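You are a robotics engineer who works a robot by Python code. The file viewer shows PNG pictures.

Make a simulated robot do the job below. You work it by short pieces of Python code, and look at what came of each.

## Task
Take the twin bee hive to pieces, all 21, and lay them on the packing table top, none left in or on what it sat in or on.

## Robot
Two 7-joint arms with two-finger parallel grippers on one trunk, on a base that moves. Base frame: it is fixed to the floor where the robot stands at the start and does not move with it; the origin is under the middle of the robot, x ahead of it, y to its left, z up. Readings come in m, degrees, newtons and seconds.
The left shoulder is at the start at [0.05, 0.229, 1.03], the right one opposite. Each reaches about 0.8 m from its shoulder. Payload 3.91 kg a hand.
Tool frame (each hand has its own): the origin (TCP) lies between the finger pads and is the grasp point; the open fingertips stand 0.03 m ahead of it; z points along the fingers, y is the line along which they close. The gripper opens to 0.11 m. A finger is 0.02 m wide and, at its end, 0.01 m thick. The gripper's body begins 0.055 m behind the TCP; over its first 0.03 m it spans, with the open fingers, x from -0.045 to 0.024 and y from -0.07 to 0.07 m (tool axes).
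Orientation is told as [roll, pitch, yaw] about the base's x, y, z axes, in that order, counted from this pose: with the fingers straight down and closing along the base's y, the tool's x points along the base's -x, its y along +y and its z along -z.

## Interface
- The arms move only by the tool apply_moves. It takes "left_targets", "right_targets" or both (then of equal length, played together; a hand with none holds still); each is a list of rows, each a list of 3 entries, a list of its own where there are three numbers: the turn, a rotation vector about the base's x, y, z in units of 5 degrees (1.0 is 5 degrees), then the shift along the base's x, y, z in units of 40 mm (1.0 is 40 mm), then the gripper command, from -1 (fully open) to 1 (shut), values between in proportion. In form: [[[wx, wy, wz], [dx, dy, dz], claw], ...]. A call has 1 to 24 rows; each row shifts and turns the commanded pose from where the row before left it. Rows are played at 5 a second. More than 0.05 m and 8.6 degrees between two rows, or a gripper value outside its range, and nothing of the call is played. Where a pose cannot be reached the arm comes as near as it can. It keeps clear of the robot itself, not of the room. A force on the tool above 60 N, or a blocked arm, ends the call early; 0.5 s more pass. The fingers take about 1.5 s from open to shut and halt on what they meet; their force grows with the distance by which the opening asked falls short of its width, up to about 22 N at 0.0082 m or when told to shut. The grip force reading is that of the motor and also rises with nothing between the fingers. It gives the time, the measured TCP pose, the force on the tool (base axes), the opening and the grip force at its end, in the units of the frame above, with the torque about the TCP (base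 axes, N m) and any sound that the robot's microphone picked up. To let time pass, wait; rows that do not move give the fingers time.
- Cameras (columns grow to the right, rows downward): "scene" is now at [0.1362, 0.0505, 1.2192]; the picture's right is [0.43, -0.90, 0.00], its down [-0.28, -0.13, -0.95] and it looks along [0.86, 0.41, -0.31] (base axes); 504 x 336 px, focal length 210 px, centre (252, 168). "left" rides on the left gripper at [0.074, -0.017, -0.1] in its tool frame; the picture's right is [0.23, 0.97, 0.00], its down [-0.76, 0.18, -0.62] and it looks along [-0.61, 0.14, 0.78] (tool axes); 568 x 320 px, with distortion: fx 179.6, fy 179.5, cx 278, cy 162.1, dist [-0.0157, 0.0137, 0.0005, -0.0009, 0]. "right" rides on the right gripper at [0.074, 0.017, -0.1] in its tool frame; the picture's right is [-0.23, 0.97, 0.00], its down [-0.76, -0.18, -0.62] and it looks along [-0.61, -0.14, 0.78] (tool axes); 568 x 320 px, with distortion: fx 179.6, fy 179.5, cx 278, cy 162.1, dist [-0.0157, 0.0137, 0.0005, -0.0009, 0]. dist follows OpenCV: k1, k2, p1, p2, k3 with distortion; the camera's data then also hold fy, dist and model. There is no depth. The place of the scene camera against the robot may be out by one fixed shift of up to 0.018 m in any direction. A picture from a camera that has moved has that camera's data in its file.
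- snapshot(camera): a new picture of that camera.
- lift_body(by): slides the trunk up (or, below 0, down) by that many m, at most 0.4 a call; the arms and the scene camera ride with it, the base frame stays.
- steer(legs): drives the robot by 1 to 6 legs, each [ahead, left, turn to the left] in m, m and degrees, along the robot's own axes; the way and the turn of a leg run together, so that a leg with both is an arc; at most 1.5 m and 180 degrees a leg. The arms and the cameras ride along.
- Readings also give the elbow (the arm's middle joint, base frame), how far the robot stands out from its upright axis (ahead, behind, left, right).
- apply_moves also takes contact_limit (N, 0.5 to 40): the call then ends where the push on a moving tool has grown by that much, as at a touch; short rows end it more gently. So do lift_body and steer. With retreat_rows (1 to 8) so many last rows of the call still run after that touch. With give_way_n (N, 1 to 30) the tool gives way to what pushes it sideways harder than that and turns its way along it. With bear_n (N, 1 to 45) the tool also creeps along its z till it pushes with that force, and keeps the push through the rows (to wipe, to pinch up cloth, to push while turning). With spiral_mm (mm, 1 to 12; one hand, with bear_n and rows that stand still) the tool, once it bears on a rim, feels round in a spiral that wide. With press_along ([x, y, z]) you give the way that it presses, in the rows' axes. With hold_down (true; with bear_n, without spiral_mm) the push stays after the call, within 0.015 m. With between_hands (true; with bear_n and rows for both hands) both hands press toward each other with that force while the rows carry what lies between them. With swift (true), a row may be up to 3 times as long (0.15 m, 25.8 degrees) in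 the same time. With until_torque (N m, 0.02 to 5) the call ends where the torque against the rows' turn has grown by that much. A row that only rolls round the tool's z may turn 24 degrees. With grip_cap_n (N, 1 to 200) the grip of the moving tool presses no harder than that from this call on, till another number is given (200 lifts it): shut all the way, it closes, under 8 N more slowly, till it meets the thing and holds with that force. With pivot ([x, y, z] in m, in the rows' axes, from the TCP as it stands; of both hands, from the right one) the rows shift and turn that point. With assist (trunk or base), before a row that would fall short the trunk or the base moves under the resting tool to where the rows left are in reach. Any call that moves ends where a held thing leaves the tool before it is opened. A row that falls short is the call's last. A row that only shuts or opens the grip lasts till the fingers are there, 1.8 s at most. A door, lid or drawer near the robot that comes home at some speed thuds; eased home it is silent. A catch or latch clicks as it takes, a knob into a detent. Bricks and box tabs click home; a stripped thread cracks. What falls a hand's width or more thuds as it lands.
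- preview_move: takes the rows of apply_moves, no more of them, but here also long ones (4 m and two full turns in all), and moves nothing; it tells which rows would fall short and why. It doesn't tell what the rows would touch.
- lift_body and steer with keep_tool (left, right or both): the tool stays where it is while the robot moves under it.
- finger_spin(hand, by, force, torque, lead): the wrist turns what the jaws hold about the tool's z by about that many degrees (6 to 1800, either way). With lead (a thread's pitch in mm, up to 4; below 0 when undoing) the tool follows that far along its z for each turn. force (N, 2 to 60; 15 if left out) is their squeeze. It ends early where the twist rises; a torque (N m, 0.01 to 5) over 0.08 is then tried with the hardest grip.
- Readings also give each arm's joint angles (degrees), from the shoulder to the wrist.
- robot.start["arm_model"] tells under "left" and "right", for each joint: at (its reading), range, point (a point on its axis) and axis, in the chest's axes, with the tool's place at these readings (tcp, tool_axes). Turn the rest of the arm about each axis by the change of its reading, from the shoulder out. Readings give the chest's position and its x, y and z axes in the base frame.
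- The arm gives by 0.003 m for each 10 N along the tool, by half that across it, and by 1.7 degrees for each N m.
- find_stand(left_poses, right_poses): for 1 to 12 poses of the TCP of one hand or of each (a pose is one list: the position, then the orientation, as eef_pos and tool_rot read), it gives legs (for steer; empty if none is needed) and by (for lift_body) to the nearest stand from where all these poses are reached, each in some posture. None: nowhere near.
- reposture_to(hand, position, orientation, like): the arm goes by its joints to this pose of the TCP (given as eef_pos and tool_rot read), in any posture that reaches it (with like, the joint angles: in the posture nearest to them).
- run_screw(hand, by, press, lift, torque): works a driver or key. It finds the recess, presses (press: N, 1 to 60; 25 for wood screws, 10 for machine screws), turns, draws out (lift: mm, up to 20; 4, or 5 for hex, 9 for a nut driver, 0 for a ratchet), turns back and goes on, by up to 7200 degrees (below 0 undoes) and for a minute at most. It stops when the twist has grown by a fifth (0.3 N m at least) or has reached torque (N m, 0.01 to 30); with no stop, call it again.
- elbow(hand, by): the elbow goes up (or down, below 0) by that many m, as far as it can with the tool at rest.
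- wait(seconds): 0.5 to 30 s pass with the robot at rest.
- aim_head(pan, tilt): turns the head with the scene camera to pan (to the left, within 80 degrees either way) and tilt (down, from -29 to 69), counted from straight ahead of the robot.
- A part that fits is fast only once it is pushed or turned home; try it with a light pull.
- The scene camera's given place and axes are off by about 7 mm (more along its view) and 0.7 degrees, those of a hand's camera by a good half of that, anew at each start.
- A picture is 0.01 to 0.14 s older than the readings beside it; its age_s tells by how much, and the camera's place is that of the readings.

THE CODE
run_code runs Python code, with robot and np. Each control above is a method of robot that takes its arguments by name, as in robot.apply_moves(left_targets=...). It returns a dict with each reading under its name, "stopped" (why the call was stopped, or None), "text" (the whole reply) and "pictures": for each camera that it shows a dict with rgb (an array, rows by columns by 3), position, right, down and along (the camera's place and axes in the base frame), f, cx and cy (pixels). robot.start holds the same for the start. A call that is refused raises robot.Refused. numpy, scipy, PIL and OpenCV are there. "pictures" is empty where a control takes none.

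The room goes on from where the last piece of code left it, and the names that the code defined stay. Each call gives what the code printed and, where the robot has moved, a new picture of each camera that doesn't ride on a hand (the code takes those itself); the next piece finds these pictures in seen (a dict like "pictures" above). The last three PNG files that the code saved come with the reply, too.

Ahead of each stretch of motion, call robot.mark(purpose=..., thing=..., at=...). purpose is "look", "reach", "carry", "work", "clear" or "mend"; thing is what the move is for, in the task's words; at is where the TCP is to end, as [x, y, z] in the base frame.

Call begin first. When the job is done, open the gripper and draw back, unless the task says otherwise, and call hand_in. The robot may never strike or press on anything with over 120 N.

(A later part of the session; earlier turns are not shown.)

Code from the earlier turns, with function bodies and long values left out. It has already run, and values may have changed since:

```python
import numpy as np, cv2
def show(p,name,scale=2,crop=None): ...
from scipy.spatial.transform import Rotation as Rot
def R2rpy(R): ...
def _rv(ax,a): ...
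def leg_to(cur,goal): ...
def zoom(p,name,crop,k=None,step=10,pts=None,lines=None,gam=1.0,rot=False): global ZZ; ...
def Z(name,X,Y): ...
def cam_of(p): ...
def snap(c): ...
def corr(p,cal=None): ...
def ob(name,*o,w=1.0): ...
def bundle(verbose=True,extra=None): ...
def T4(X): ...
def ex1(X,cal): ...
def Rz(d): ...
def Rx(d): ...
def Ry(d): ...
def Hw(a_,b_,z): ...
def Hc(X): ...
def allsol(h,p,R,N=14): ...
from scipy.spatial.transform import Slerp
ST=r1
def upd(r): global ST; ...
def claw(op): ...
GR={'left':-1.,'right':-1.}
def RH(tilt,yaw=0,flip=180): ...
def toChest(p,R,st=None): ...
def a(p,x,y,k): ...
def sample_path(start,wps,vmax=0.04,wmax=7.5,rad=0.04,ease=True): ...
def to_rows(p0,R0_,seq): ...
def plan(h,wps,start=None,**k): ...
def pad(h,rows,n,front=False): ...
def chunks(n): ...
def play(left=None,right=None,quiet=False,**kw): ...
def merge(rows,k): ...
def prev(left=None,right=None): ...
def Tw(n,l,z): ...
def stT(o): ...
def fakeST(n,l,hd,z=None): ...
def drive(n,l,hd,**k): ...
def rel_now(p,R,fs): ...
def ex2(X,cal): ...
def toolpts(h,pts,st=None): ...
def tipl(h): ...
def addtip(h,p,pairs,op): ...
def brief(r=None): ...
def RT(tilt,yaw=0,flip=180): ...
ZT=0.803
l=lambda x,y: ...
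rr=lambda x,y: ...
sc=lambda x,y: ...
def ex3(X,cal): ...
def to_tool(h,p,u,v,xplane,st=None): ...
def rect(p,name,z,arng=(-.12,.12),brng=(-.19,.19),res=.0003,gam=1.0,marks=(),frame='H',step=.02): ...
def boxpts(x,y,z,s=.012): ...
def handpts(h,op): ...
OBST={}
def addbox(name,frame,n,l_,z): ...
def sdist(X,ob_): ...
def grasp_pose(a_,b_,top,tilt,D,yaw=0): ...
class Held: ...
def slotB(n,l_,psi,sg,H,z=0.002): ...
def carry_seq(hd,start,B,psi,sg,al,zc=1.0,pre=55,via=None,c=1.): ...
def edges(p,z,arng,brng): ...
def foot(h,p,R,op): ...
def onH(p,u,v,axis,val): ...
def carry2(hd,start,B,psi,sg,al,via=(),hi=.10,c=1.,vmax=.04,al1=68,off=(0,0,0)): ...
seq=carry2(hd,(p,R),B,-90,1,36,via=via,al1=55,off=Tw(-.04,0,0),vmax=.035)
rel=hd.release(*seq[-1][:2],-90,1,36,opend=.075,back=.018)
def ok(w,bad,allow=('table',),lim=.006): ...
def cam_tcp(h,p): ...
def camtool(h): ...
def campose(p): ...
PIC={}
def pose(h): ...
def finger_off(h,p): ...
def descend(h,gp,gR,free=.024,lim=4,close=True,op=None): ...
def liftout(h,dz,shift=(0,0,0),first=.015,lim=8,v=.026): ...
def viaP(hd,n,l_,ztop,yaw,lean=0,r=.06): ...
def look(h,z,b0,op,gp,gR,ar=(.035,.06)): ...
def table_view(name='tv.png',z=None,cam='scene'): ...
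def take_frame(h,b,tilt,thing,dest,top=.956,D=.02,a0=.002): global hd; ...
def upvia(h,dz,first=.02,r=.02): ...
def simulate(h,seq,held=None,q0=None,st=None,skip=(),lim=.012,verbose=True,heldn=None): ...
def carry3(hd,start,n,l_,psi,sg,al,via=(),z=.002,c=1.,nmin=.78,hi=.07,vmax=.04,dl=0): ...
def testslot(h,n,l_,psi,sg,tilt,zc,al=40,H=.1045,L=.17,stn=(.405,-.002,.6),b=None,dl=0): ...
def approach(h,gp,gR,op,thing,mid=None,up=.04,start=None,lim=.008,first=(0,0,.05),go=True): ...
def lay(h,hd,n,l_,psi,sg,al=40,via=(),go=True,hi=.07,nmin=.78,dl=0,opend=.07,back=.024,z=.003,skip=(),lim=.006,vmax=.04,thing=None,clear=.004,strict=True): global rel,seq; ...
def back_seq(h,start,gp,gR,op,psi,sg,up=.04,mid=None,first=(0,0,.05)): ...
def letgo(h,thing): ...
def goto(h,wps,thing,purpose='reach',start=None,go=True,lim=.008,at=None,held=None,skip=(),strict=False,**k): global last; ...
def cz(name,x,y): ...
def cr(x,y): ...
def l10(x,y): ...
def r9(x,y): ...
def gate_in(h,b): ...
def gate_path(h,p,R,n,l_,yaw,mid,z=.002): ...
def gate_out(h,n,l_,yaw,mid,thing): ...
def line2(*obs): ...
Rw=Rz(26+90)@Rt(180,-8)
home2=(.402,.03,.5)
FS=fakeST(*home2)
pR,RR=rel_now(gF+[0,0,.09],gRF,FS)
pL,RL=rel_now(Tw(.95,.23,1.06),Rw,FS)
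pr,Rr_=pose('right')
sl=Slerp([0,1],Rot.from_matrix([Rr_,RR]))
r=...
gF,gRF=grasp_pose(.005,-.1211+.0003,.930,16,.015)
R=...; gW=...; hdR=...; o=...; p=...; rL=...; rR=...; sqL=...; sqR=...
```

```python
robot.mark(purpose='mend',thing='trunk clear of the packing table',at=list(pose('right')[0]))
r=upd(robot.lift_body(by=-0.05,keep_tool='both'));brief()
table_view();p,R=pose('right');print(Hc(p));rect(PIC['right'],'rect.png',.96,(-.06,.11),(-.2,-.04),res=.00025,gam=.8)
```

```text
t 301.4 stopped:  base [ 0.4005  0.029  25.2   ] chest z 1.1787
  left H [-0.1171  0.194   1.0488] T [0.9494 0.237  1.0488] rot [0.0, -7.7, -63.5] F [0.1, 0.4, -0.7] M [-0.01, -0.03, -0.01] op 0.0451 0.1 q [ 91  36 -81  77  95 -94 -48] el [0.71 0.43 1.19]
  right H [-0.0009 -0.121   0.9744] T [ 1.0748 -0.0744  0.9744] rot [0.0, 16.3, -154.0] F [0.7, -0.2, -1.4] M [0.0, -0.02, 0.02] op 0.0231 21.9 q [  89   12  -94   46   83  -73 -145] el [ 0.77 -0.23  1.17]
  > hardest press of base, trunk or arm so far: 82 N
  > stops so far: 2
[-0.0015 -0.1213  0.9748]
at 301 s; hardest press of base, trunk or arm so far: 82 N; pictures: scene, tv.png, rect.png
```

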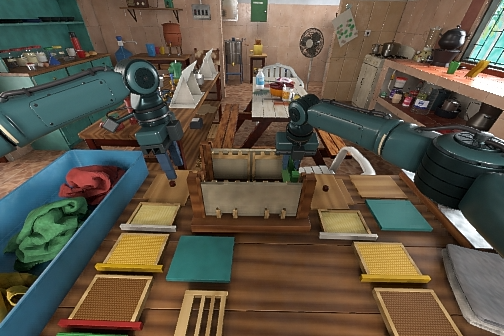

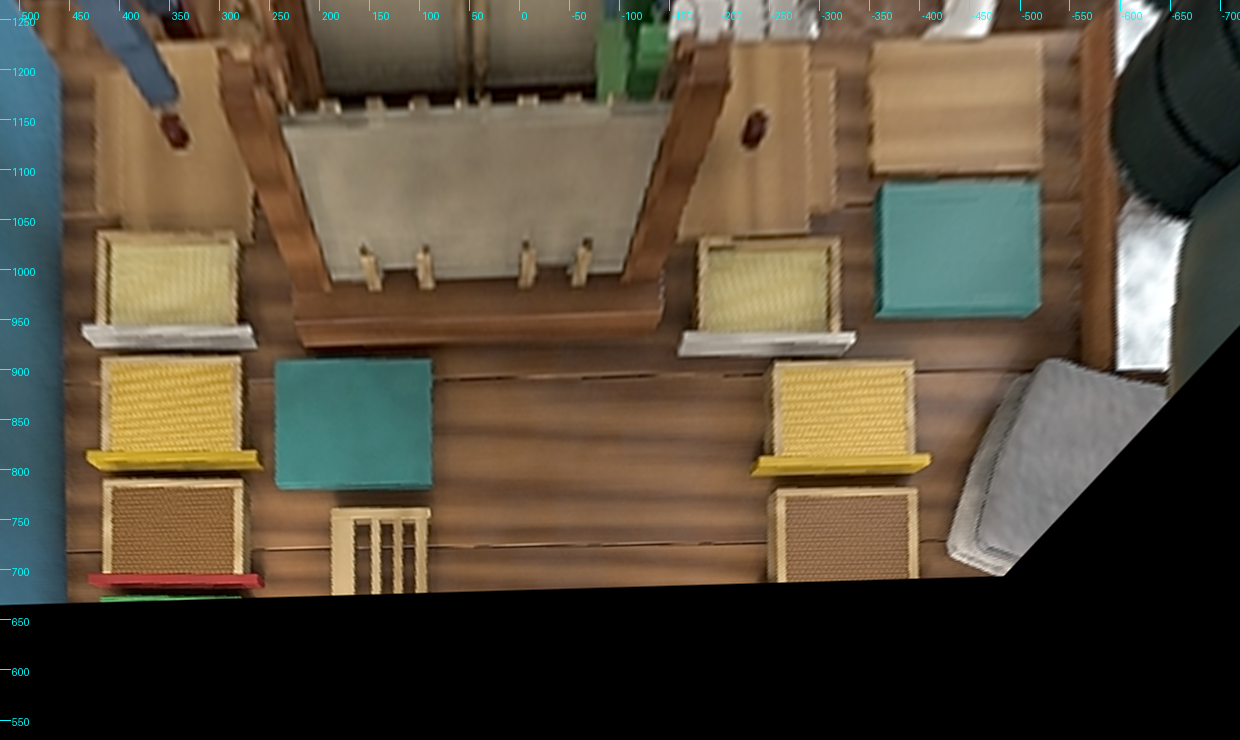

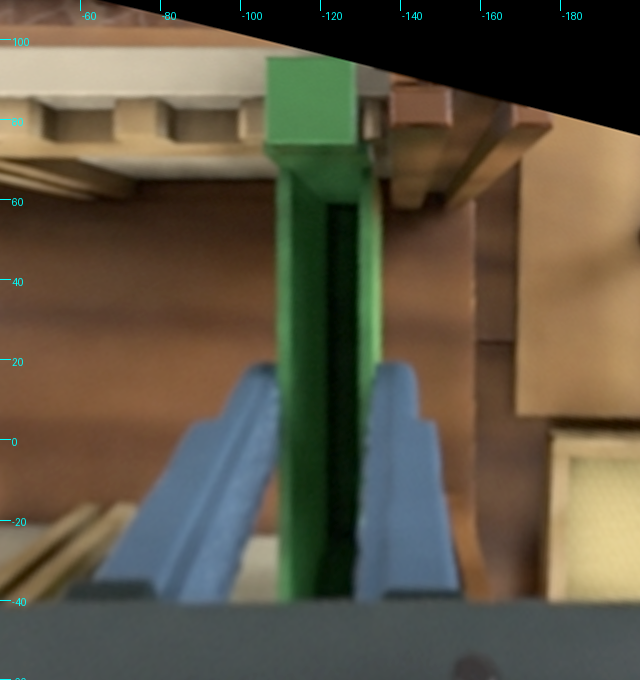

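```python
print(T4(ST['chest position']))
p1,R1_=pose('right')
sqR=sample_path((p1,R1_,1.),[dict(p=np.r_[p1[:2],1.099],v=.024,r=.008),viaP(hdR,1.0,-.22,1.088,-35,0)])
qs,w,bad=simulate('right',sqR,hdR.pts())
pl,Rl_=pose('left');sqL=sample_path((pl,Rl_,GR['left']),[dict(p=gW+[0,0,.08],R=Rw,r=.03,v=.03),dict(p=gW+[0,0,.045],v=.018)]);qs,w2,bad2=simulate('left',sqL)
rR=to_rows(p1,R1_,sqR);rL=to_rows(pl,Rl_,sqL);rL=pad('left',rL,len(rL)+len(rR)-5,front=True);o=prev(left=rL,right=rR)
if 'every row is in reach' in o['text'] and ok(w,bad) and ok(w2,bad2):
    robot.mark(purpose='carry',thing='right feeder',at=list(Tw(.59,-.30,.87)))
    play(left=rL,right=rR);p,R=pose('left');print(Hc(p),R2rpy(R),finger_off('left',PIC['left']))
    rect(PIC['left'],'rect.png',.96,(-.14,-.02),(-.08,.12),res=.0002,marks=foot('left',gW,Rw,.045),gam=.8);show(PIC['left'],'left.png',2)
```

```text
[0.4026 0.0323 1.1787]
12 poses; unreachable [] 
 close: {} 
 qmin [  90.   10.  -93.   41.   83.  -93. -149.] qmax [ 105.   37.  -90.   75.   87.  -74. -107.] qend [ 105.   37.  -93.   75.   84.  -93. -107.]
10 poses; unreachable [] 
 close: {} 
 qmin [ 90.   4. -84.  49.  92. -94. -47.] qmax [ 93.  35. -81.  76.  95. -88. -42.] qend [ 90.   4. -84.  50.  92. -88. -44.]
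17 rows: every row is in reach
t 305.2 stopped:  base [ 0.4005  0.029  25.2   ] chest z 1.1745
  left H [-0.0818  0.0012  1.0118] T [0.9903 0.0454 1.0118] rot [0.2, -8.1, -64.0] F [-0.3, 0.0, -0.5] M [-0.02, 0.01, 0.01] op 0.0451 0.0 q [ 90   4 -85  49  92 -88 -44] el [0.76 0.26 1.18]
  right H [-0.0841 -0.2611  1.1066] T [ 0.9959 -0.2169  1.1066] rot [-0.2, 16.3, 169.0] F [0.8, -0.1, -1.2] M [-0.01, 0.01, -0.02] op 0.0231 22.3 q [ 105   37  -94   75   84  -94 -107] el [ 0.72 -0.36  1.24]
  > hardest press of base, trunk or arm so far: 82 N
  > stops so far: 2
[-0.0833  0.0013  1.013 ] [  0.32644573  -8.21177093 -64.06562211] (0.0005, 0.0649)
at 305 s; hardest press of base, trunk or arm so far: 82 N; pictures: scene, rect.png, left.png
```

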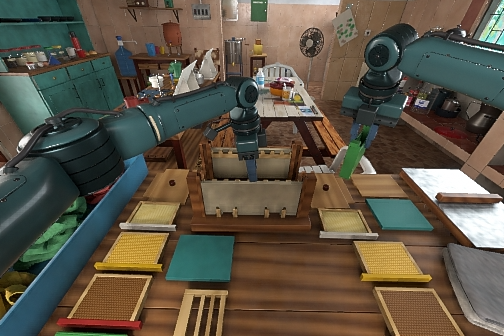

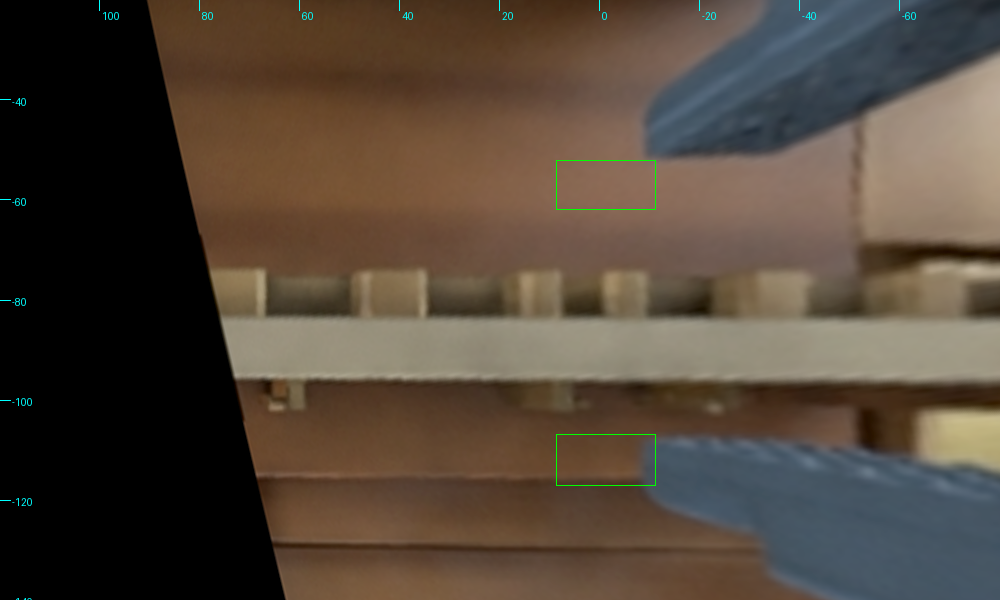

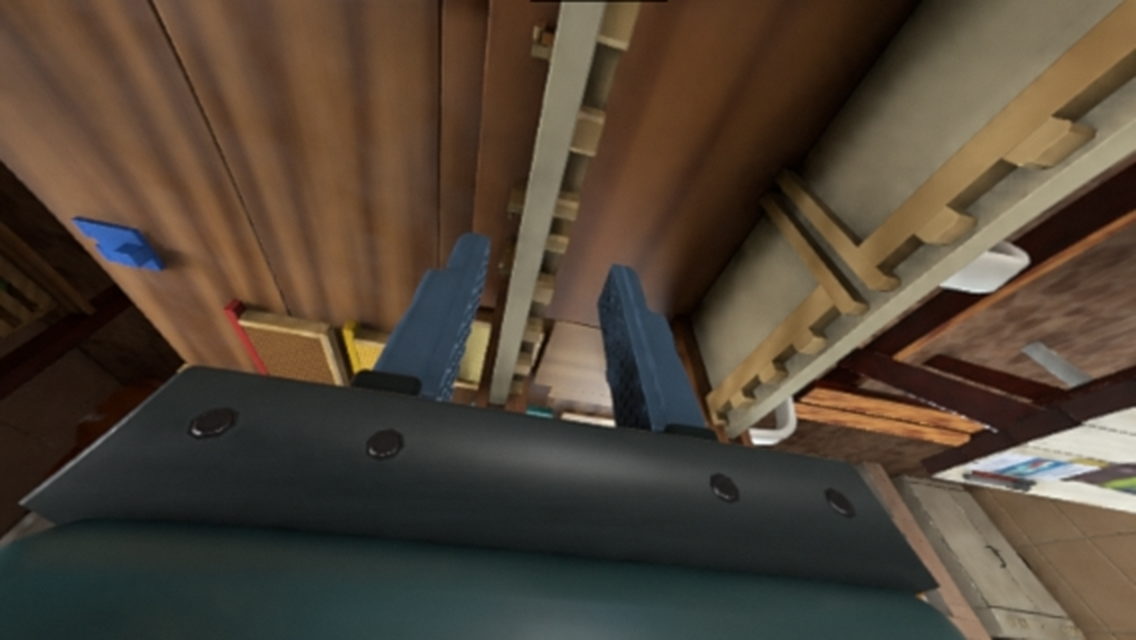

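```python
gW=Hw(-.0845,.0035,.9635)
robot.mark(purpose='reach',thing='front wall',at=list(gW))
if descend('left',gW,Rw,free=.03,op=.04):
    p0,R0_=pose('left');print(Hc(p0),R2rpy(R0_));Lw0=PIC['left']
    robot.mark(purpose='carry',thing='front wall',at=list(Tw(.82,-.07,.9)))
    if abs(ST['left_wrist_force'][0])<4 and liftout('left',.168,v=.022):
        Sp=snap('scene');zoom(Sp,'s.png',(170,60,340,200),7,gam=.8);p,R=pose('left');print(Hc(p));pose('right');show(PIC['right'],'right.png',2)
```

```text
t 308.8 stopped:  base [ 0.4005  0.029  25.2   ] chest z 1.1745
  left H [-0.0848  0.0047  0.9602] T [0.9872 0.0488 0.9602] rot [-0.3, -7.7, -64.0] F [-3.3, 0.5, 0.1] M [0.03, 0.0, 0.0] op 0.0219 21.9 q [ 86   4 -86  49  90 -85 -44] el [0.76 0.27 1.15]
  right H [-0.0842 -0.2609  1.1065] T [ 0.9958 -0.2167  1.1065] rot [-0.2, 16.3, 169.0] F [-0.9, -0.4, -0.8] M [0.01, -0.02, -0.01] op 0.0231 21.7 q [ 105   36  -94   75   84  -94 -107] el [ 0.72 -0.36  1.24]
  > hardest press of base, trunk or arm so far: 82 N
  > stops so far: 2
[-0.0852  0.0031  0.9609] [ -0.29274106  -7.69288219 -64.04812927]
12 rows: every row is in reach
F [-0.6, 0.5, -3.4]
t 312.1 stopped:  base [ 0.4005  0.029  25.2   ] chest z 1.1725
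  left H [-0.0849  0.0039  1.1296] T [0.9872 0.048  1.1296] rot [-0.3, -7.7, -64.0] F [0.0, 0.8, -2.1] M [0.02, -0.01, 0.02] op 0.0218 21.9 q [ 102   -1  -80   38   95 -101  -48] el [0.75 0.24 1.24]
  right H [-0.0837 -0.261   1.1061] T [ 0.9963 -0.2168  1.1061] rot [-0.2, 16.3, 169.0] F [-0.1, 0.1, -0.6] M [0.01, -0.01, 0.0] op 0.0231 22.4 q [ 105   36  -93   75   85  -94 -107] el [ 0.71 -0.36  1.24]
  > hardest press of base, trunk or arm so far: 82 N
  > stops so far: 2
s.png k 7 (1190, 980)
[-0.0861  0.0042  1.1306]
at 312 s; hardest press of base, trunk or arm so far: 82 N; pictures: scene, s.png, right.png
```

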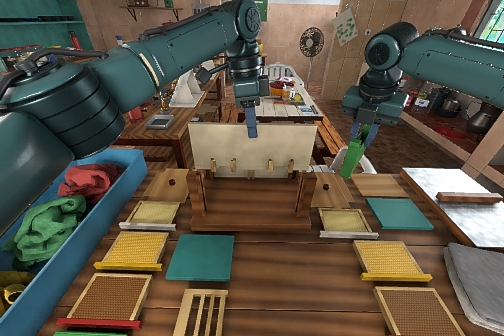

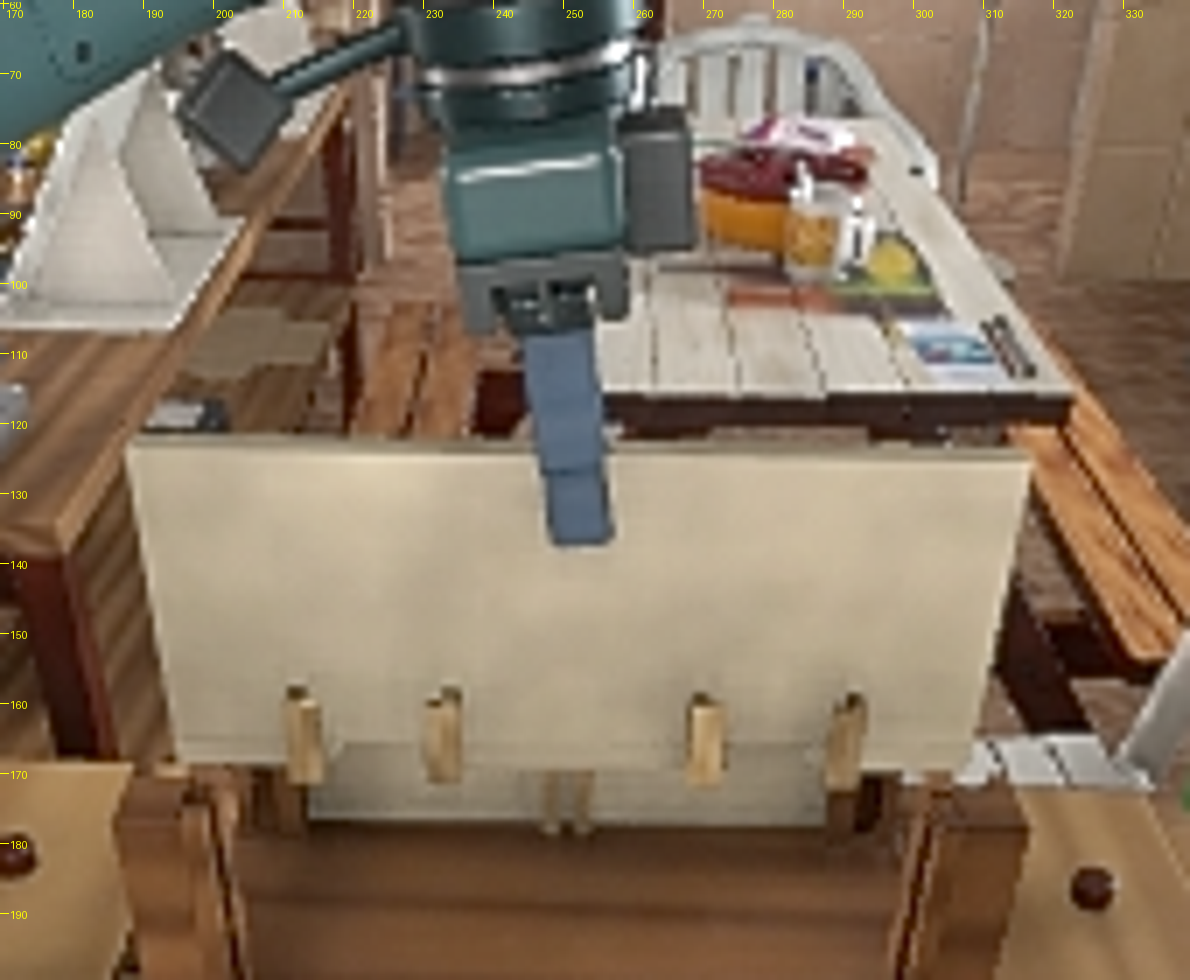

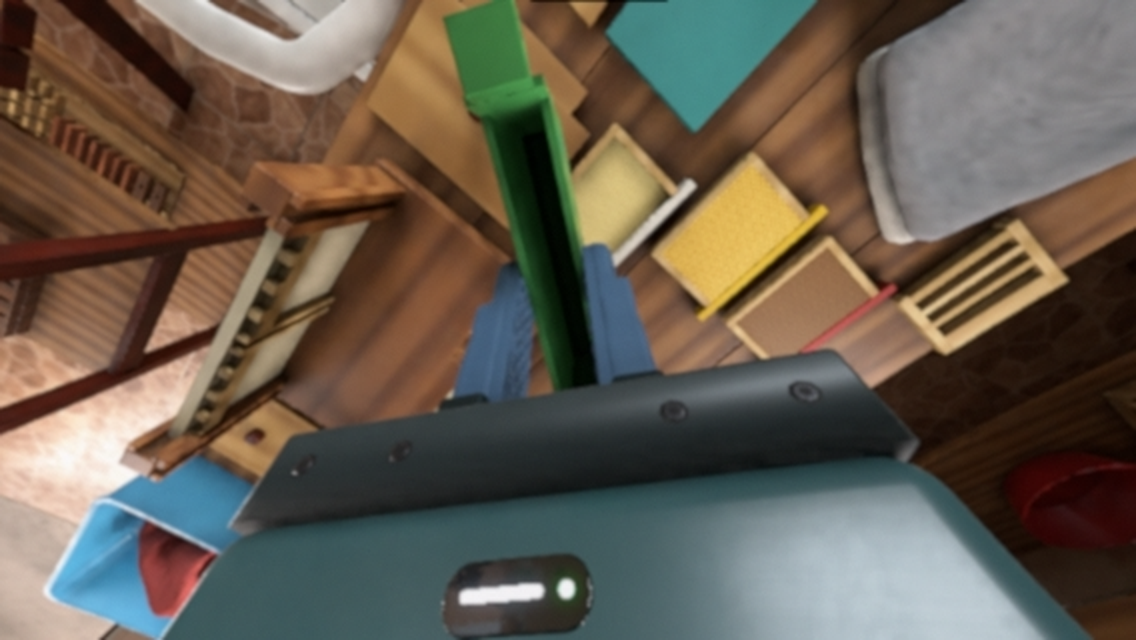

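```python
cs=[onH(*Z('s.png',x,y),0,-.0975) for x,y in[(128,448),(1031,462),(177,765),(970,769)]];print(cs)
print('rail feet',[onH(*Z('s.png',x,y),0,-.1065) for x,y in[(305,783),(845,787)]])
OBST.pop('wallF')
ztop=(cs[0][2]+cs[1][2])/2;Hwall=ztop-(cs[2][2]+cs[3][2])/2;bc=np.mean([c[1] for c in cs]);Lw=cs[0][1]-cs[1][1];print(ztop,Hwall,bc,Lw)
hdW=Held('left',p,R,Hw(Hc(p)[0],bc,ztop),Rz(26+90),Lw,Hwall,.0235,.028,tb=.0235+.018)
robot.mark(purpose='carry',thing='front wall',at=list(Tw(.81,-.07,.9)))
r=drive(.19,0,.5);table_view()
```

```text
[array([-0.0975,  0.1453,  1.1281]), array([-0.0975, -0.1449,  1.1285]), array([-0.0975,  0.147 ,  1.0027]), array([-0.0975, -0.147 ,  1.0056])]
rail feet [array([-0.1065,  0.0986,  1.0019]), array([-0.1065, -0.0992,  1.0033])]
1.1283 0.12414999999999998 0.00010000000000000286 0.2902
leg [-0.211 -0.026 -0.4  ]
t 314.0 stopped:  base [ 0.1879  0.0016 24.6   ] chest z 1.1721
  left H [-0.2978 -0.0229  1.1304] T [0.7752 0.0148 1.1304] rot [-0.3, -7.7, -64.4] F [0.5, -1.1, -2.8] M [0.03, -0.01, -0.01] op 0.0218 22.1 q [ 102   -1  -80   38   95 -101  -48] el [0.54 0.21 1.24]
  right H [-0.2998 -0.2875  1.1055] T [ 0.781  -0.2497  1.1055] rot [-0.2, 16.3, 168.6] F [0.8, 0.2, -1.8] M [0.01, -0.02, 0.0] op 0.0231 22.4 q [ 105   36  -93   75   85  -94 -107] el [ 0.5  -0.39  1.24]
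  > hardest press of base, trunk or arm so far: 82 N
  > stops so far: 2
at 314 s; hardest press of base, trunk or arm so far: 82 N; pictures: scene, tv.png
```

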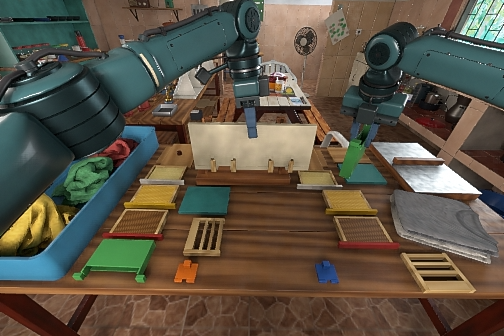

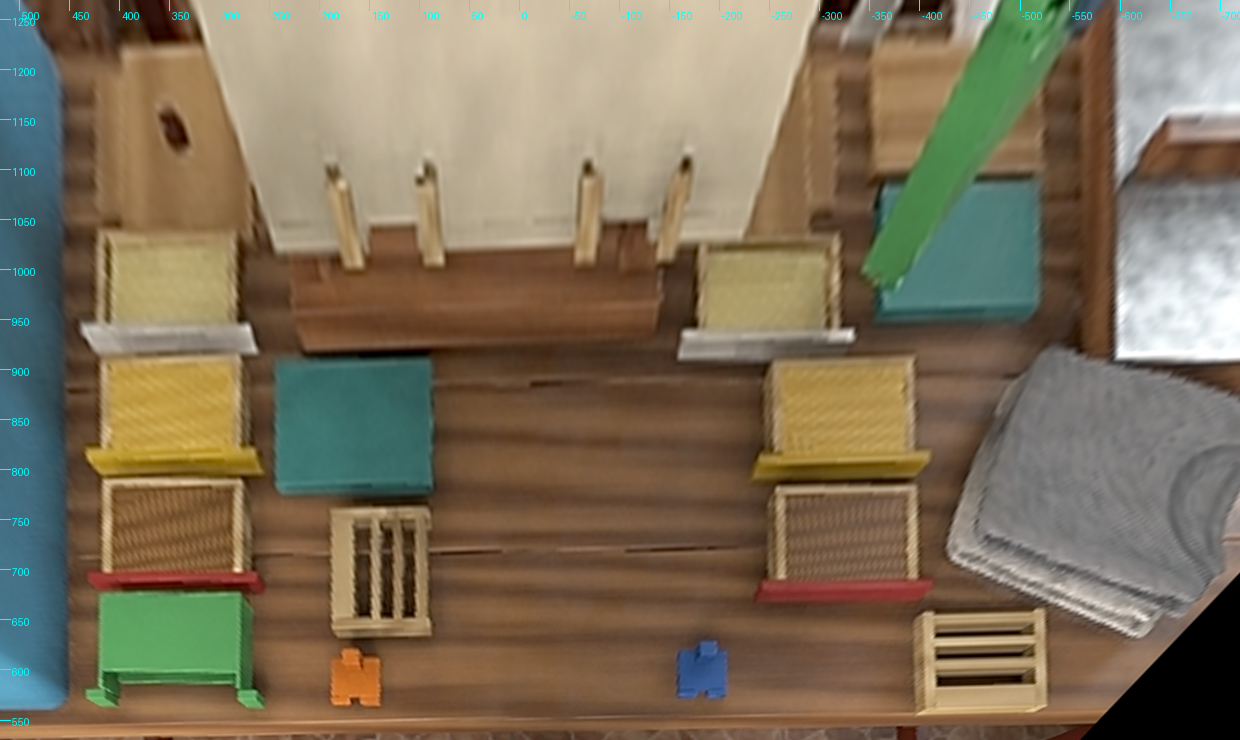

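```python
import inspect
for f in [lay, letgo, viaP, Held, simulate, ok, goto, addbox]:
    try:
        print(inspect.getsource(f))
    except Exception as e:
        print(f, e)
print(list(OBST.keys()) if isinstance(OBST,dict) else OBST)
brief(ST) if False else None
```

```text
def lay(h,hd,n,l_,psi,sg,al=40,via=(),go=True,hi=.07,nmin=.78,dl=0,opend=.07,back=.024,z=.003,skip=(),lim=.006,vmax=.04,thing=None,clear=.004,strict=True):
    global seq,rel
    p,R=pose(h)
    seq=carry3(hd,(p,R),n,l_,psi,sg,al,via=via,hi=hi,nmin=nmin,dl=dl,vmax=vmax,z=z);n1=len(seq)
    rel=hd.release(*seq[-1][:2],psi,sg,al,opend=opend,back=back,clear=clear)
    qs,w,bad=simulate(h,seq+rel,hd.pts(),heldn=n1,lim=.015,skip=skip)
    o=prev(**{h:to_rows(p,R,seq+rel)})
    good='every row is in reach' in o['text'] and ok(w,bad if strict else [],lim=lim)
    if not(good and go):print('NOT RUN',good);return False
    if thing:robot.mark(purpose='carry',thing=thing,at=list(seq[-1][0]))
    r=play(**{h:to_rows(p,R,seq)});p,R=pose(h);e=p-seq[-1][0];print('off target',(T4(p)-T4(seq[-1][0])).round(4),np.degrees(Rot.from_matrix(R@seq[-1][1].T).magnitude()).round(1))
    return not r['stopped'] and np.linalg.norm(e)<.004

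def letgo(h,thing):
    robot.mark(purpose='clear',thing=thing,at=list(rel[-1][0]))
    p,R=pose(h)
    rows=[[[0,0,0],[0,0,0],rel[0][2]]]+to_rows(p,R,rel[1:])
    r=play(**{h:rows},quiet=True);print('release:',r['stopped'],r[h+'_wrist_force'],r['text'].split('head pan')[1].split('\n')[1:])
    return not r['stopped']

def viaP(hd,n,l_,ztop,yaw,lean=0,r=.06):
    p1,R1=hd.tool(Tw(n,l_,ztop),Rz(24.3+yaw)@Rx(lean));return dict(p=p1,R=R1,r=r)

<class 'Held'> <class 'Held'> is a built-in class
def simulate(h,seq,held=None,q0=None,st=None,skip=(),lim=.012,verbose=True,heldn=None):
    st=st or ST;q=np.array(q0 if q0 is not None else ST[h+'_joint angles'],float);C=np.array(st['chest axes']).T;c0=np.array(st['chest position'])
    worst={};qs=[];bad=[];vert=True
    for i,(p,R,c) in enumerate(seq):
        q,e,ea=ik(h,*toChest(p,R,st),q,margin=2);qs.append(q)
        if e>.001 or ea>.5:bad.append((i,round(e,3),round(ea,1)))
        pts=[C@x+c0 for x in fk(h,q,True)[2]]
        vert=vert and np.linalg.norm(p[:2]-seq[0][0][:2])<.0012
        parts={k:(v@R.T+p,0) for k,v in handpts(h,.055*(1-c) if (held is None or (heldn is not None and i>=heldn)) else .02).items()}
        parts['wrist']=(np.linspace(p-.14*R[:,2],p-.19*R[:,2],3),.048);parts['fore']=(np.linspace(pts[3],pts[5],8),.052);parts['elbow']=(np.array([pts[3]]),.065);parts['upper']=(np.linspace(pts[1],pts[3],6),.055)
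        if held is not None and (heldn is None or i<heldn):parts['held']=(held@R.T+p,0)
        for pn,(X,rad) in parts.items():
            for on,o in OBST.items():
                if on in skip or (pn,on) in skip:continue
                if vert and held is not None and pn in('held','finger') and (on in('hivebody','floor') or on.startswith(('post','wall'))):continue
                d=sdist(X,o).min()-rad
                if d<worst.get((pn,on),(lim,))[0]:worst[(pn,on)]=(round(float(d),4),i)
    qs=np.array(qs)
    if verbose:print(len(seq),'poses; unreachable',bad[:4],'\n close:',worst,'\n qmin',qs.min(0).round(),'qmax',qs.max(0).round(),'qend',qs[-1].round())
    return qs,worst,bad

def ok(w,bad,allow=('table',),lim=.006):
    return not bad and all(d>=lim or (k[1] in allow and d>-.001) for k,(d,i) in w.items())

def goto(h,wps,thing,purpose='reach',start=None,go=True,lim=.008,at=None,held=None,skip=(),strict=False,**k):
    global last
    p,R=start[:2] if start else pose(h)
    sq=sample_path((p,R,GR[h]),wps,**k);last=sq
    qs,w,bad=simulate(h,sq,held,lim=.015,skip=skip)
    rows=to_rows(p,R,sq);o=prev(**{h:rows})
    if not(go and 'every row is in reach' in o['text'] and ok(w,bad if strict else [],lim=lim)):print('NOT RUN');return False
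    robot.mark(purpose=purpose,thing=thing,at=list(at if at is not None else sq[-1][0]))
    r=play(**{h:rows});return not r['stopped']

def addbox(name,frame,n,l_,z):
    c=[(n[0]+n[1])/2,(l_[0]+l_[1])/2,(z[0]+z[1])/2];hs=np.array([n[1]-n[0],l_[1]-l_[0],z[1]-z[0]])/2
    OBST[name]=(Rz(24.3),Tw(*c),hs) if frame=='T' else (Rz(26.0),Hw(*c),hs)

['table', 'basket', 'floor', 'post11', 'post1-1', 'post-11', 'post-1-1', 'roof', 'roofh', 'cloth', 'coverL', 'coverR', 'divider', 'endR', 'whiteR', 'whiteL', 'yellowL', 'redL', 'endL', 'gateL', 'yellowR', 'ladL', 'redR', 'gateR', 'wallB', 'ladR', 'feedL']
at 314 s; hardest press of base, trunk or arm so far: 82 N; pictures: none, as the robot has not moved
```

```python
print([m for m in dir(Held) if not m.startswith('__')])
for k,(R,c,hs) in OBST.items(): print(k, T4(c).round(3), hs.round(3))
```

```text
['lean', 'pts', 'release', 'tool']
table [ 0.898 -0.028  0.786] [0.345 0.78  0.017]
basket [0.882 0.585 0.858] [0.327 0.135 0.054]
floor [1.06  0.046 0.817] [0.124 0.178 0.014]
post11 [1.158 0.205 0.908] [0.019 0.018 0.078]
post1-1 [ 1.167 -0.107  0.908] [0.019 0.018 0.078]
post-11 [0.982 0.2   0.908] [0.019 0.018 0.078]
post-1-1 [ 0.991 -0.112  0.908] [0.019 0.018 0.078]
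roof [ 1.072 -0.686  0.819] [0.182 0.119 0.016]
roofh [ 1.072 -0.688  0.832] [0.012 0.103 0.028]
cloth [ 0.775 -0.566  0.82 ] [0.098 0.108 0.018]
coverL [1.14  0.352 0.806] [0.098 0.08  0.004]
coverR [ 1.14  -0.237  0.806] [0.098 0.08  0.004]
divider [ 1.173 -0.439  0.808] [0.068 0.086 0.005]
endR [ 1.025 -0.44   0.81 ] [0.065 0.08  0.007]
whiteR [ 0.976 -0.248  0.812] [0.054 0.085 0.01 ]
whiteL [0.983 0.349 0.812] [0.053 0.087 0.01 ]
yellowL [0.861 0.345 0.812] [0.053 0.087 0.01 ]
redL [0.741 0.346 0.812] [0.052 0.086 0.01 ]
endL [0.848 0.167 0.81 ] [0.064 0.078 0.007]
gateL [0.595 0.17  0.814] [0.025 0.025 0.011]
yellowR [ 0.854 -0.32   0.812] [0.053 0.085 0.01 ]
ladL [0.701 0.14  0.81 ] [0.061 0.05  0.008]
redR [ 0.73  -0.324  0.812] [0.053 0.086 0.01 ]
gateR [ 0.602 -0.185  0.814] [0.025 0.025 0.011]
wallB [1.16  0.049 0.896] [0.014 0.15  0.066]
ladR [ 0.616 -0.462  0.81 ] [0.053 0.062 0.008]
feedL [0.632 0.345 0.816] [0.043 0.07  0.013]
at 314 s; hardest press of base, trunk or arm so far: 82 N; pictures: none, as the robot has not moved
```

```python
table_view()
from PIL import Image
Image.fromarray(snap('scene')['rgb']).resize((1008,672),Image.LANCZOS).save('sc.png')
lay('right',hdR,0.619,-0.303,-90,1,al=38,via=[viaP(hdR,.72,-.29,1.03,-62,16)],nmin=.63,hi=.06,back=.022,opend=.075,lim=.003,go=False)
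P=hdR.pts()@seq[-1][1].T+seq[-1][0]
PT=np.array([T4(x) for x in P]);print(PT.min(0).round(3),PT.max(0).round(3))
print(T4(seq[-1][0]),R2rpy(seq[-1][1]))
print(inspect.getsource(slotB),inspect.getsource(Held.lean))
```

```text
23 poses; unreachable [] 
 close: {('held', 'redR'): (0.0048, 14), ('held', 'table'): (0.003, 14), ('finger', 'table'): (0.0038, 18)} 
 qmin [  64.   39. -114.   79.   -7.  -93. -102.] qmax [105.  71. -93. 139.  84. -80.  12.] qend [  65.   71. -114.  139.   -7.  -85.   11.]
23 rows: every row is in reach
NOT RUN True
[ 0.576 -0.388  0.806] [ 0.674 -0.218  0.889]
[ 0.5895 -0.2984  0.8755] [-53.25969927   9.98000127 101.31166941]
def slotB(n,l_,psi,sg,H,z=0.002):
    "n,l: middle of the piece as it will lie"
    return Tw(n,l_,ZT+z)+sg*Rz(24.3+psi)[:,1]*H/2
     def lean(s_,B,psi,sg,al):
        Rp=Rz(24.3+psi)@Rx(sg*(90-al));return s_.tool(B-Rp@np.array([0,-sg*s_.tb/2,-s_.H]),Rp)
at 314 s; hardest press of base, trunk or arm so far: 82 N; pictures: scene, tv.png, sc.png
```

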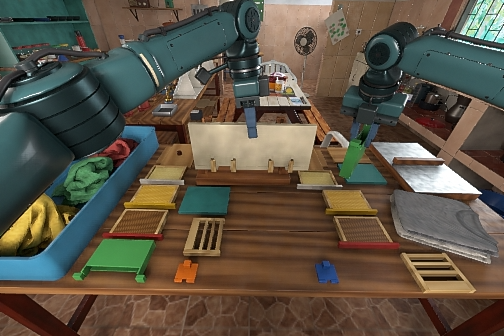

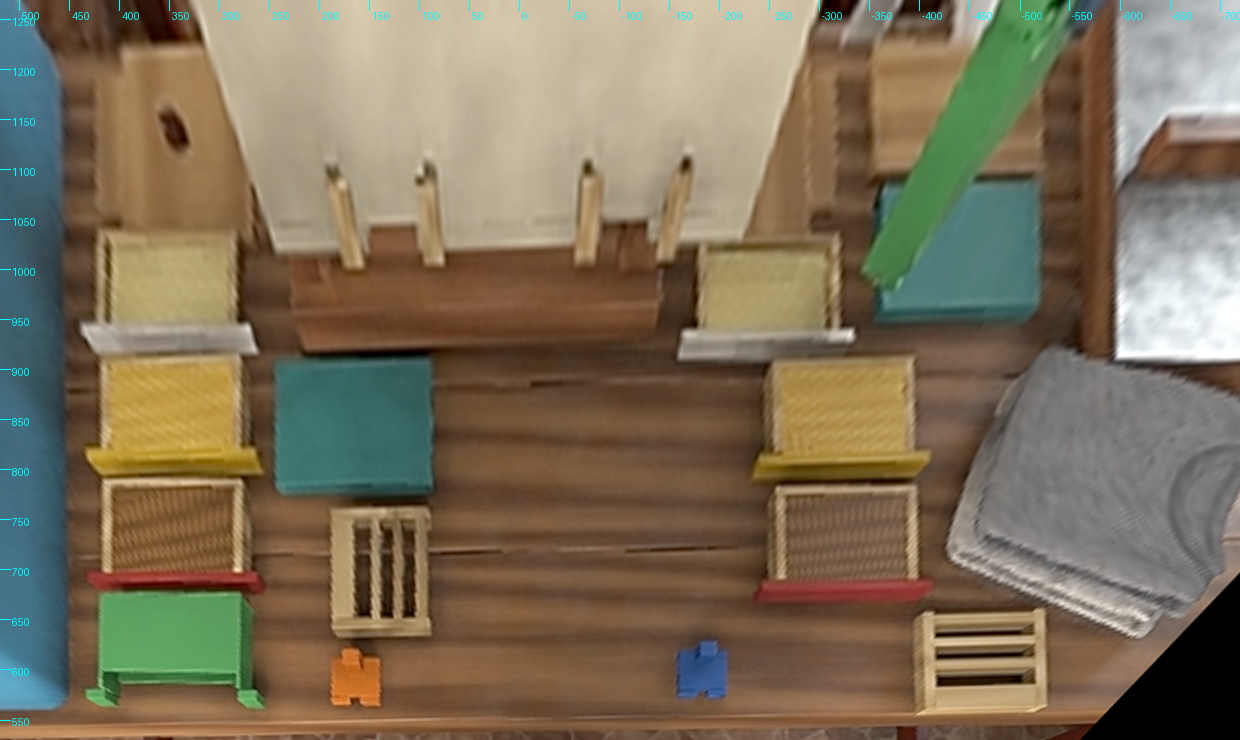

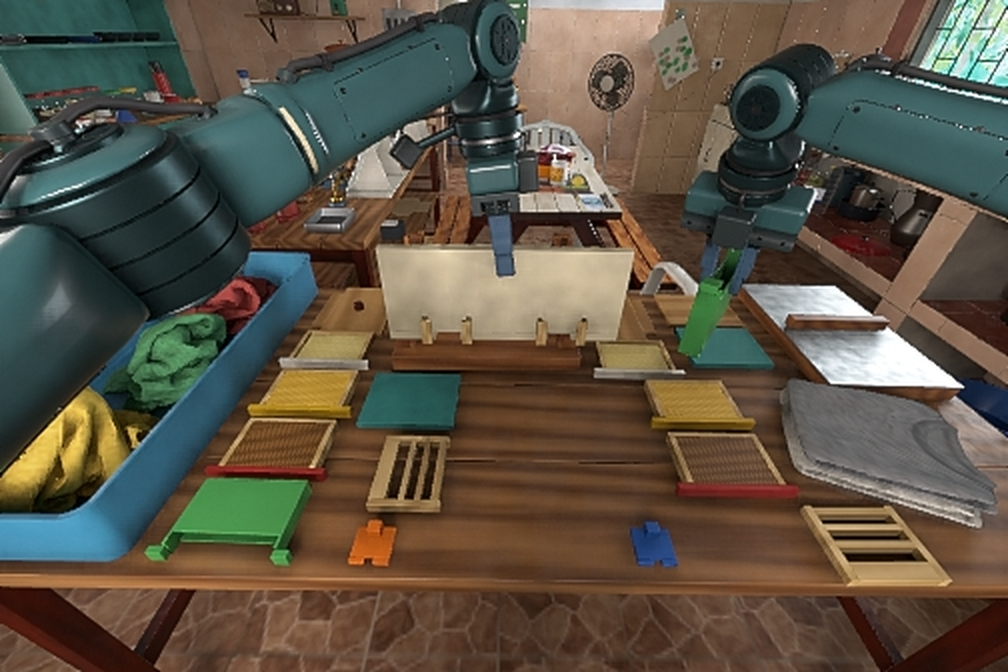

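```python
g=lay('right',hdR,0.620,-0.303,-90,1,al=38,via=[viaP(hdR,.72,-.29,1.03,-62,16)],nmin=.63,hi=.06,back=.022,opend=.075,lim=.003,thing='right feeder')
print(g)
Image.fromarray(PIC['right']['rgb']).resize((1136,640),Image.LANCZOS).save('r.png')
```

```text
23 poses; unreachable [] 
 close: {('held', 'redR'): (0.0041, 14), ('held', 'table'): (0.003, 14), ('finger', 'table'): (0.0038, 18)} 
 qmin [  64.   39. -114.   79.   -7.  -93. -102.] qmax [105.  71. -93. 139.  84. -80.  12.] qend [  65.   71. -114.  139.   -7.  -85.   11.]
23 rows: every row is in reach
t 317.3 stopped:  base [ 0.1874  0.0015 24.6   ] chest z 1.1723
  left H [-0.2978 -0.023   1.1301] T [0.7751 0.0147 1.1301] rot [-0.3, -7.7, -64.4] F [0.9, 0.1, -2.1] M [-0.01, -0.01, 0.01] op 0.0218 22.4 q [ 102   -1  -80   38   95 -100  -47] el [0.54 0.21 1.24]
  right H [-0.4899 -0.3312  0.8731] T [ 0.5923 -0.299   0.8731] rot [-53.1, 9.9, 101.2] F [0.8, -1.0, -1.4] M [0.01, 0.03, -0.01] op 0.0231 22.2 q [  67   68 -111  134   -2  -82   10] el [ 0.37 -0.5   1.11]
  > hardest press of base, trunk or arm so far: 82 N
  > stops so far: 2
off target [ 0.0017  0.0007 -0.0013] 0.3
True
at 317 s; hardest press of base, trunk or arm so far: 82 N; pictures: scene, r.png
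```

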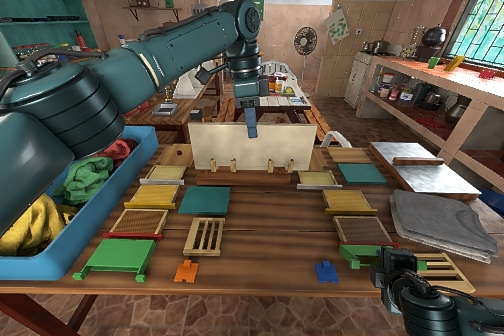

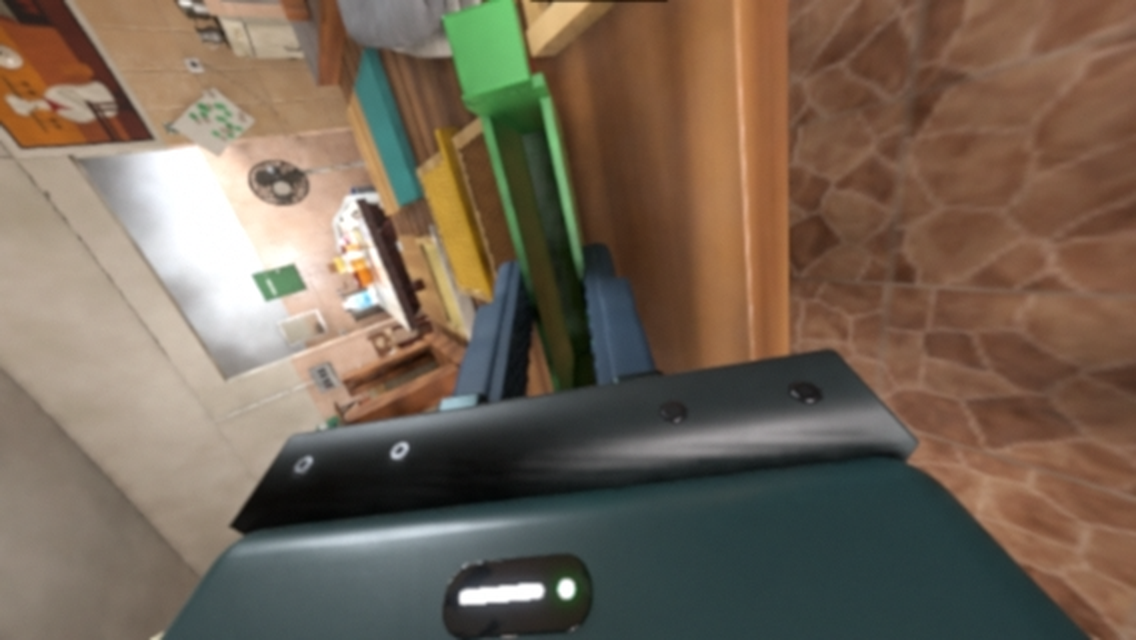

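```python
letgo('right','right feeder')
brief()
pose('right')
Image.fromarray(PIC['right']['rgb']).resize((1136,640),Image.LANCZOS).save('r.png')
```

```text
release: None [-0.8, 0.0, -0.2] ['hardest press of base, trunk or arm so far: 82 N', 'stops so far: 2']
t 319.8 stopped:  base [ 0.1874  0.0015 24.6   ] chest z 1.1737
  left H [-0.2979 -0.0229  1.1301] T [0.7751 0.0149 1.1301] rot [-0.3, -7.7, -64.4] F [0.3, -0.4, -3.0] M [0.05, 0.0, 0.03] op 0.0218 22.1 q [ 102   -1  -80   39   95 -100  -47] el [0.54 0.21 1.24]
  right H [-0.524  -0.3289  0.8761] T [ 0.5581 -0.2978  0.8761] rot [-53.4, 10.2, 101.2] F [-0.8, 0.0, -0.2] M [-0.01, -0.01, 0.01] op 0.0748 0.0 q [  65   70 -114  138   -8  -85   12] el [ 0.35 -0.51  1.11]
  > hardest press of base, trunk or arm so far: 82 N
  > stops so far: 2
at 320 s; hardest press of base, trunk or arm so far: 82 N; pictures: scene, r.png
```

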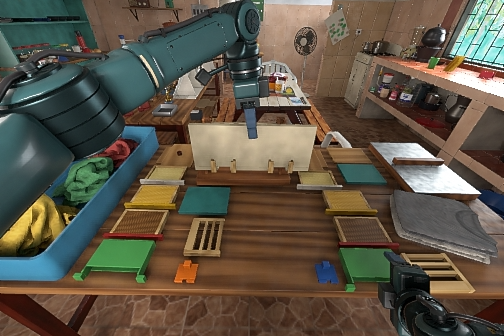

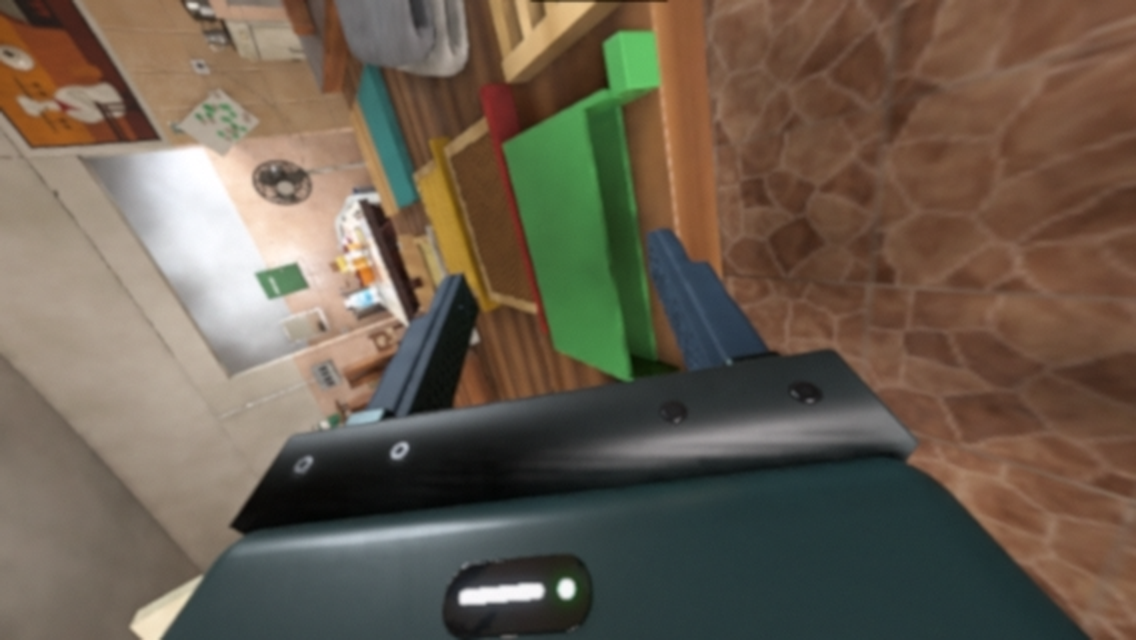

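```python
addbox('feedR','T',(.578,.662),(-.373,-.233),(ZT,ZT+.026))
lay('left',hdW,0.845,-0.072,90,-1,al=40,nmin=.80,hi=.07,back=.03,opend=.075,lim=.004,go=False)
for s in seq[::2]+[seq[-1]]+rel:
    P=hdW.pts()@s[1].T+s[0];PT=np.array([T4(x) for x in P])
    print(T4(s[0]).round(3),R2rpy(s[1]).round(0),PT.min(0).round(3),PT.max(0).round(3))
print(hdW.p,hdW.R.round(3))
pose('left')
Image.fromarray(PIC['left']['rgb']).resize((1136,640),Image.LANCZOS).save('l.png')
```

```text
21 poses; unreachable [] 
 close: {('held', 'whiteR'): (0.0016, 10), ('held', 'table'): (0.0099, 10), ('held', 'floor'): (0.0073, 10), ('finger', 'table'): (0.0042, 18)} 
 qmin [  76.   -3. -106.   43.   26.  -96.  -46.] qmax [100.   2. -81.  76.  93. -51.   7.] qend [  77.    2. -106.   76.   27.  -60.    7.]
21 rows: every row is in reach
NOT RUN False
[0.782 0.007 1.116] [  3.  -8. -65.] [ 0.768 -0.143  0.989] [0.805 0.148 1.114]
[ 0.812 -0.027  1.059] [ 18.  -7. -67.] [ 0.8   -0.176  0.935] [0.865 0.114 1.06 ]
[ 0.84  -0.06   0.997] [ 34.  -6. -70.] [ 0.831 -0.209  0.886] [0.92  0.081 1.002]
[ 0.832 -0.068  0.947] [ 45.  -5. -71.] [ 0.825 -0.217  0.85 ] [0.93  0.073 0.954]
[ 0.825 -0.068  0.919] [ 49.  -5. -72.] [ 0.819 -0.217  0.827] [0.928 0.073 0.926]
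[ 0.824 -0.068  0.903] [ 50.  -5. -72.] [ 0.818 -0.217  0.813] [0.928 0.073 0.911]
[ 0.824 -0.068  0.903] [ 50.  -5. -72.] [ 0.818 -0.217  0.813] [0.928 0.073 0.911]
[ 0.824 -0.068  0.903] [ 50.  -5. -72.] [ 0.818 -0.217  0.813] [0.928 0.073 0.911]
[ 0.819 -0.068  0.893] [ 50.  -5. -72.] [ 0.813 -0.217  0.803] [0.923 0.073 0.901]
[ 0.816 -0.068  0.884] [ 50.  -5. -72.] [ 0.81  -0.217  0.794] [0.92  0.073 0.892]
[ 0.814 -0.068  0.876] [ 50.  -5. -72.] [ 0.808 -0.217  0.786] [0.918 0.073 0.884]
[ 0.813 -0.068  0.869] [ 50.  -5. -72.] [ 0.807 -0.217  0.779] [0.917 0.073 0.877]
[ 0.813 -0.068  0.864] [ 50.  -5. -72.] [ 0.807 -0.217  0.774] [0.917 0.073 0.872]
[ 0.802 -0.068  0.864] [ 50.  -5. -72.] [ 0.796 -0.217  0.774] [0.907 0.073 0.872]
[ 0.79  -0.068  0.864] [ 50.  -5. -72.] [ 0.784 -0.217  0.774] [0.895 0.073 0.872]
[ 0.778 -0.068  0.866] [ 50.  -5. -72.] [ 0.772 -0.217  0.776] [0.883 0.073 0.874]
[ 0.768 -0.068  0.876] [ 50.  -5. -72.] [ 0.762 -0.217  0.786] [0.872 0.073 0.884]
[0.00409695 0.0000366  0.00226767] [[ 0.991 -0.001 -0.134]
 [-0.    -1.     0.006]
 [-0.134 -0.006 -0.991]]
at 320 s; hardest press of base, trunk or arm so far: 82 N; pictures: scene, l.png
```

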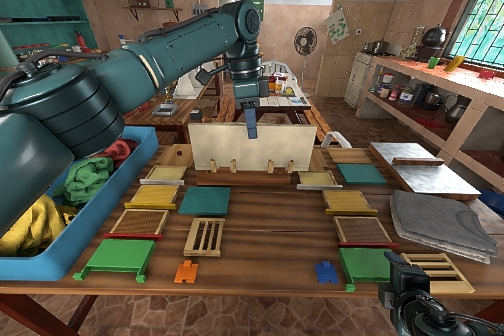

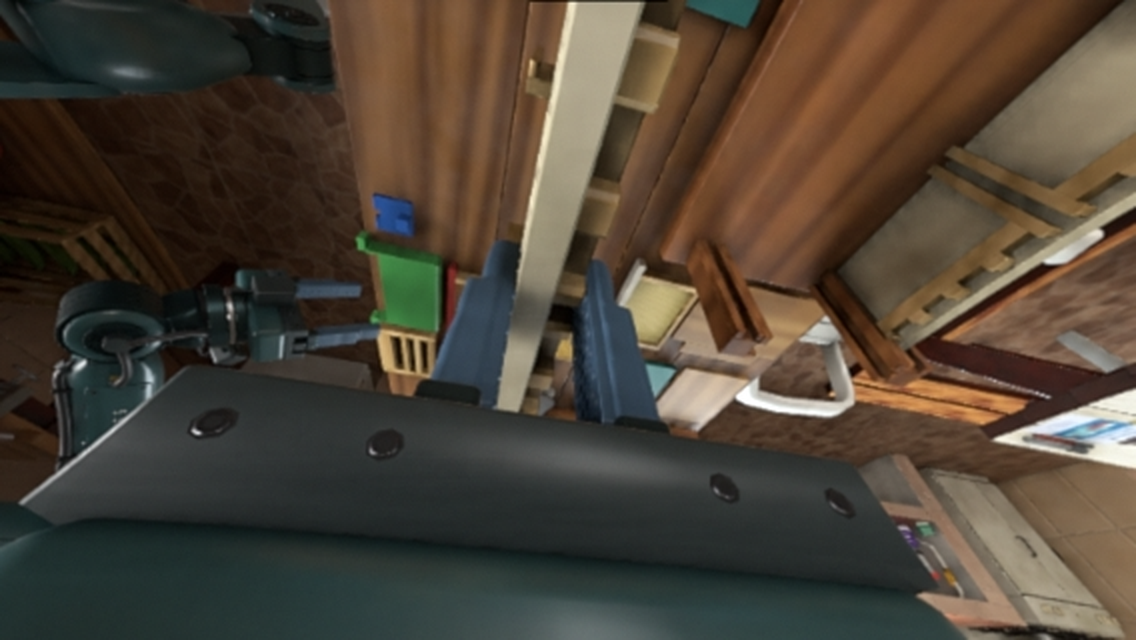

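```python
g=lay('left',hdW,0.840,-0.072,90,-1,al=40,nmin=.80,hi=.07,back=.03,opend=.075,lim=.004,z=.002,vmax=.035,thing='front wall')
print(g)
Image.fromarray(PIC['left']['rgb']).resize((1136,640),Image.LANCZOS).save('l.png')
```

```text
22 poses; unreachable [] 
 close: {('held', 'whiteR'): (0.0066, 11), ('held', 'table'): (0.0089, 11), ('held', 'floor'): (0.0123, 11), ('finger', 'table'): (0.0044, 17)} 
 qmin [  76.   -2. -106.   43.   26.  -97.  -46.] qmax [100.   3. -80.  77.  94. -52.   8.] qend [  77.    3. -106.   77.   26.  -61.    8.]
22 rows: every row is in reach
t 323.2 stopped:  base [ 0.1874  0.0015 24.6   ] chest z 1.1708
  left H [-0.2547 -0.1075  0.9027] T [ 0.8208 -0.0684  0.9027] rot [49.8, -4.9, -71.6] F [0.7, -0.3, -2.5] M [-0.05, 0.1, -0.01] op 0.0218 21.8 q [  81   -1 -105   64   35  -53   -2] el [0.55 0.21 1.12]
  right H [-0.5242 -0.3288  0.8762] T [ 0.5579 -0.2977  0.8762] rot [-53.5, 10.3, 101.2] F [-0.4, -0.5, 0.3] M [-0.01, -0.01, 0.01] op 0.0748 0.1 q [  65   70 -114  139   -7  -85   11] el [ 0.35 -0.51  1.11]
  > hardest press of base, trunk or arm so far: 82 N
  > stops so far: 2
off target [ 0.0018 -0.0004  0.0003] 0.1
True
at 323 s; hardest press of base, trunk or arm so far: 82 N; pictures: scene, l.png
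```

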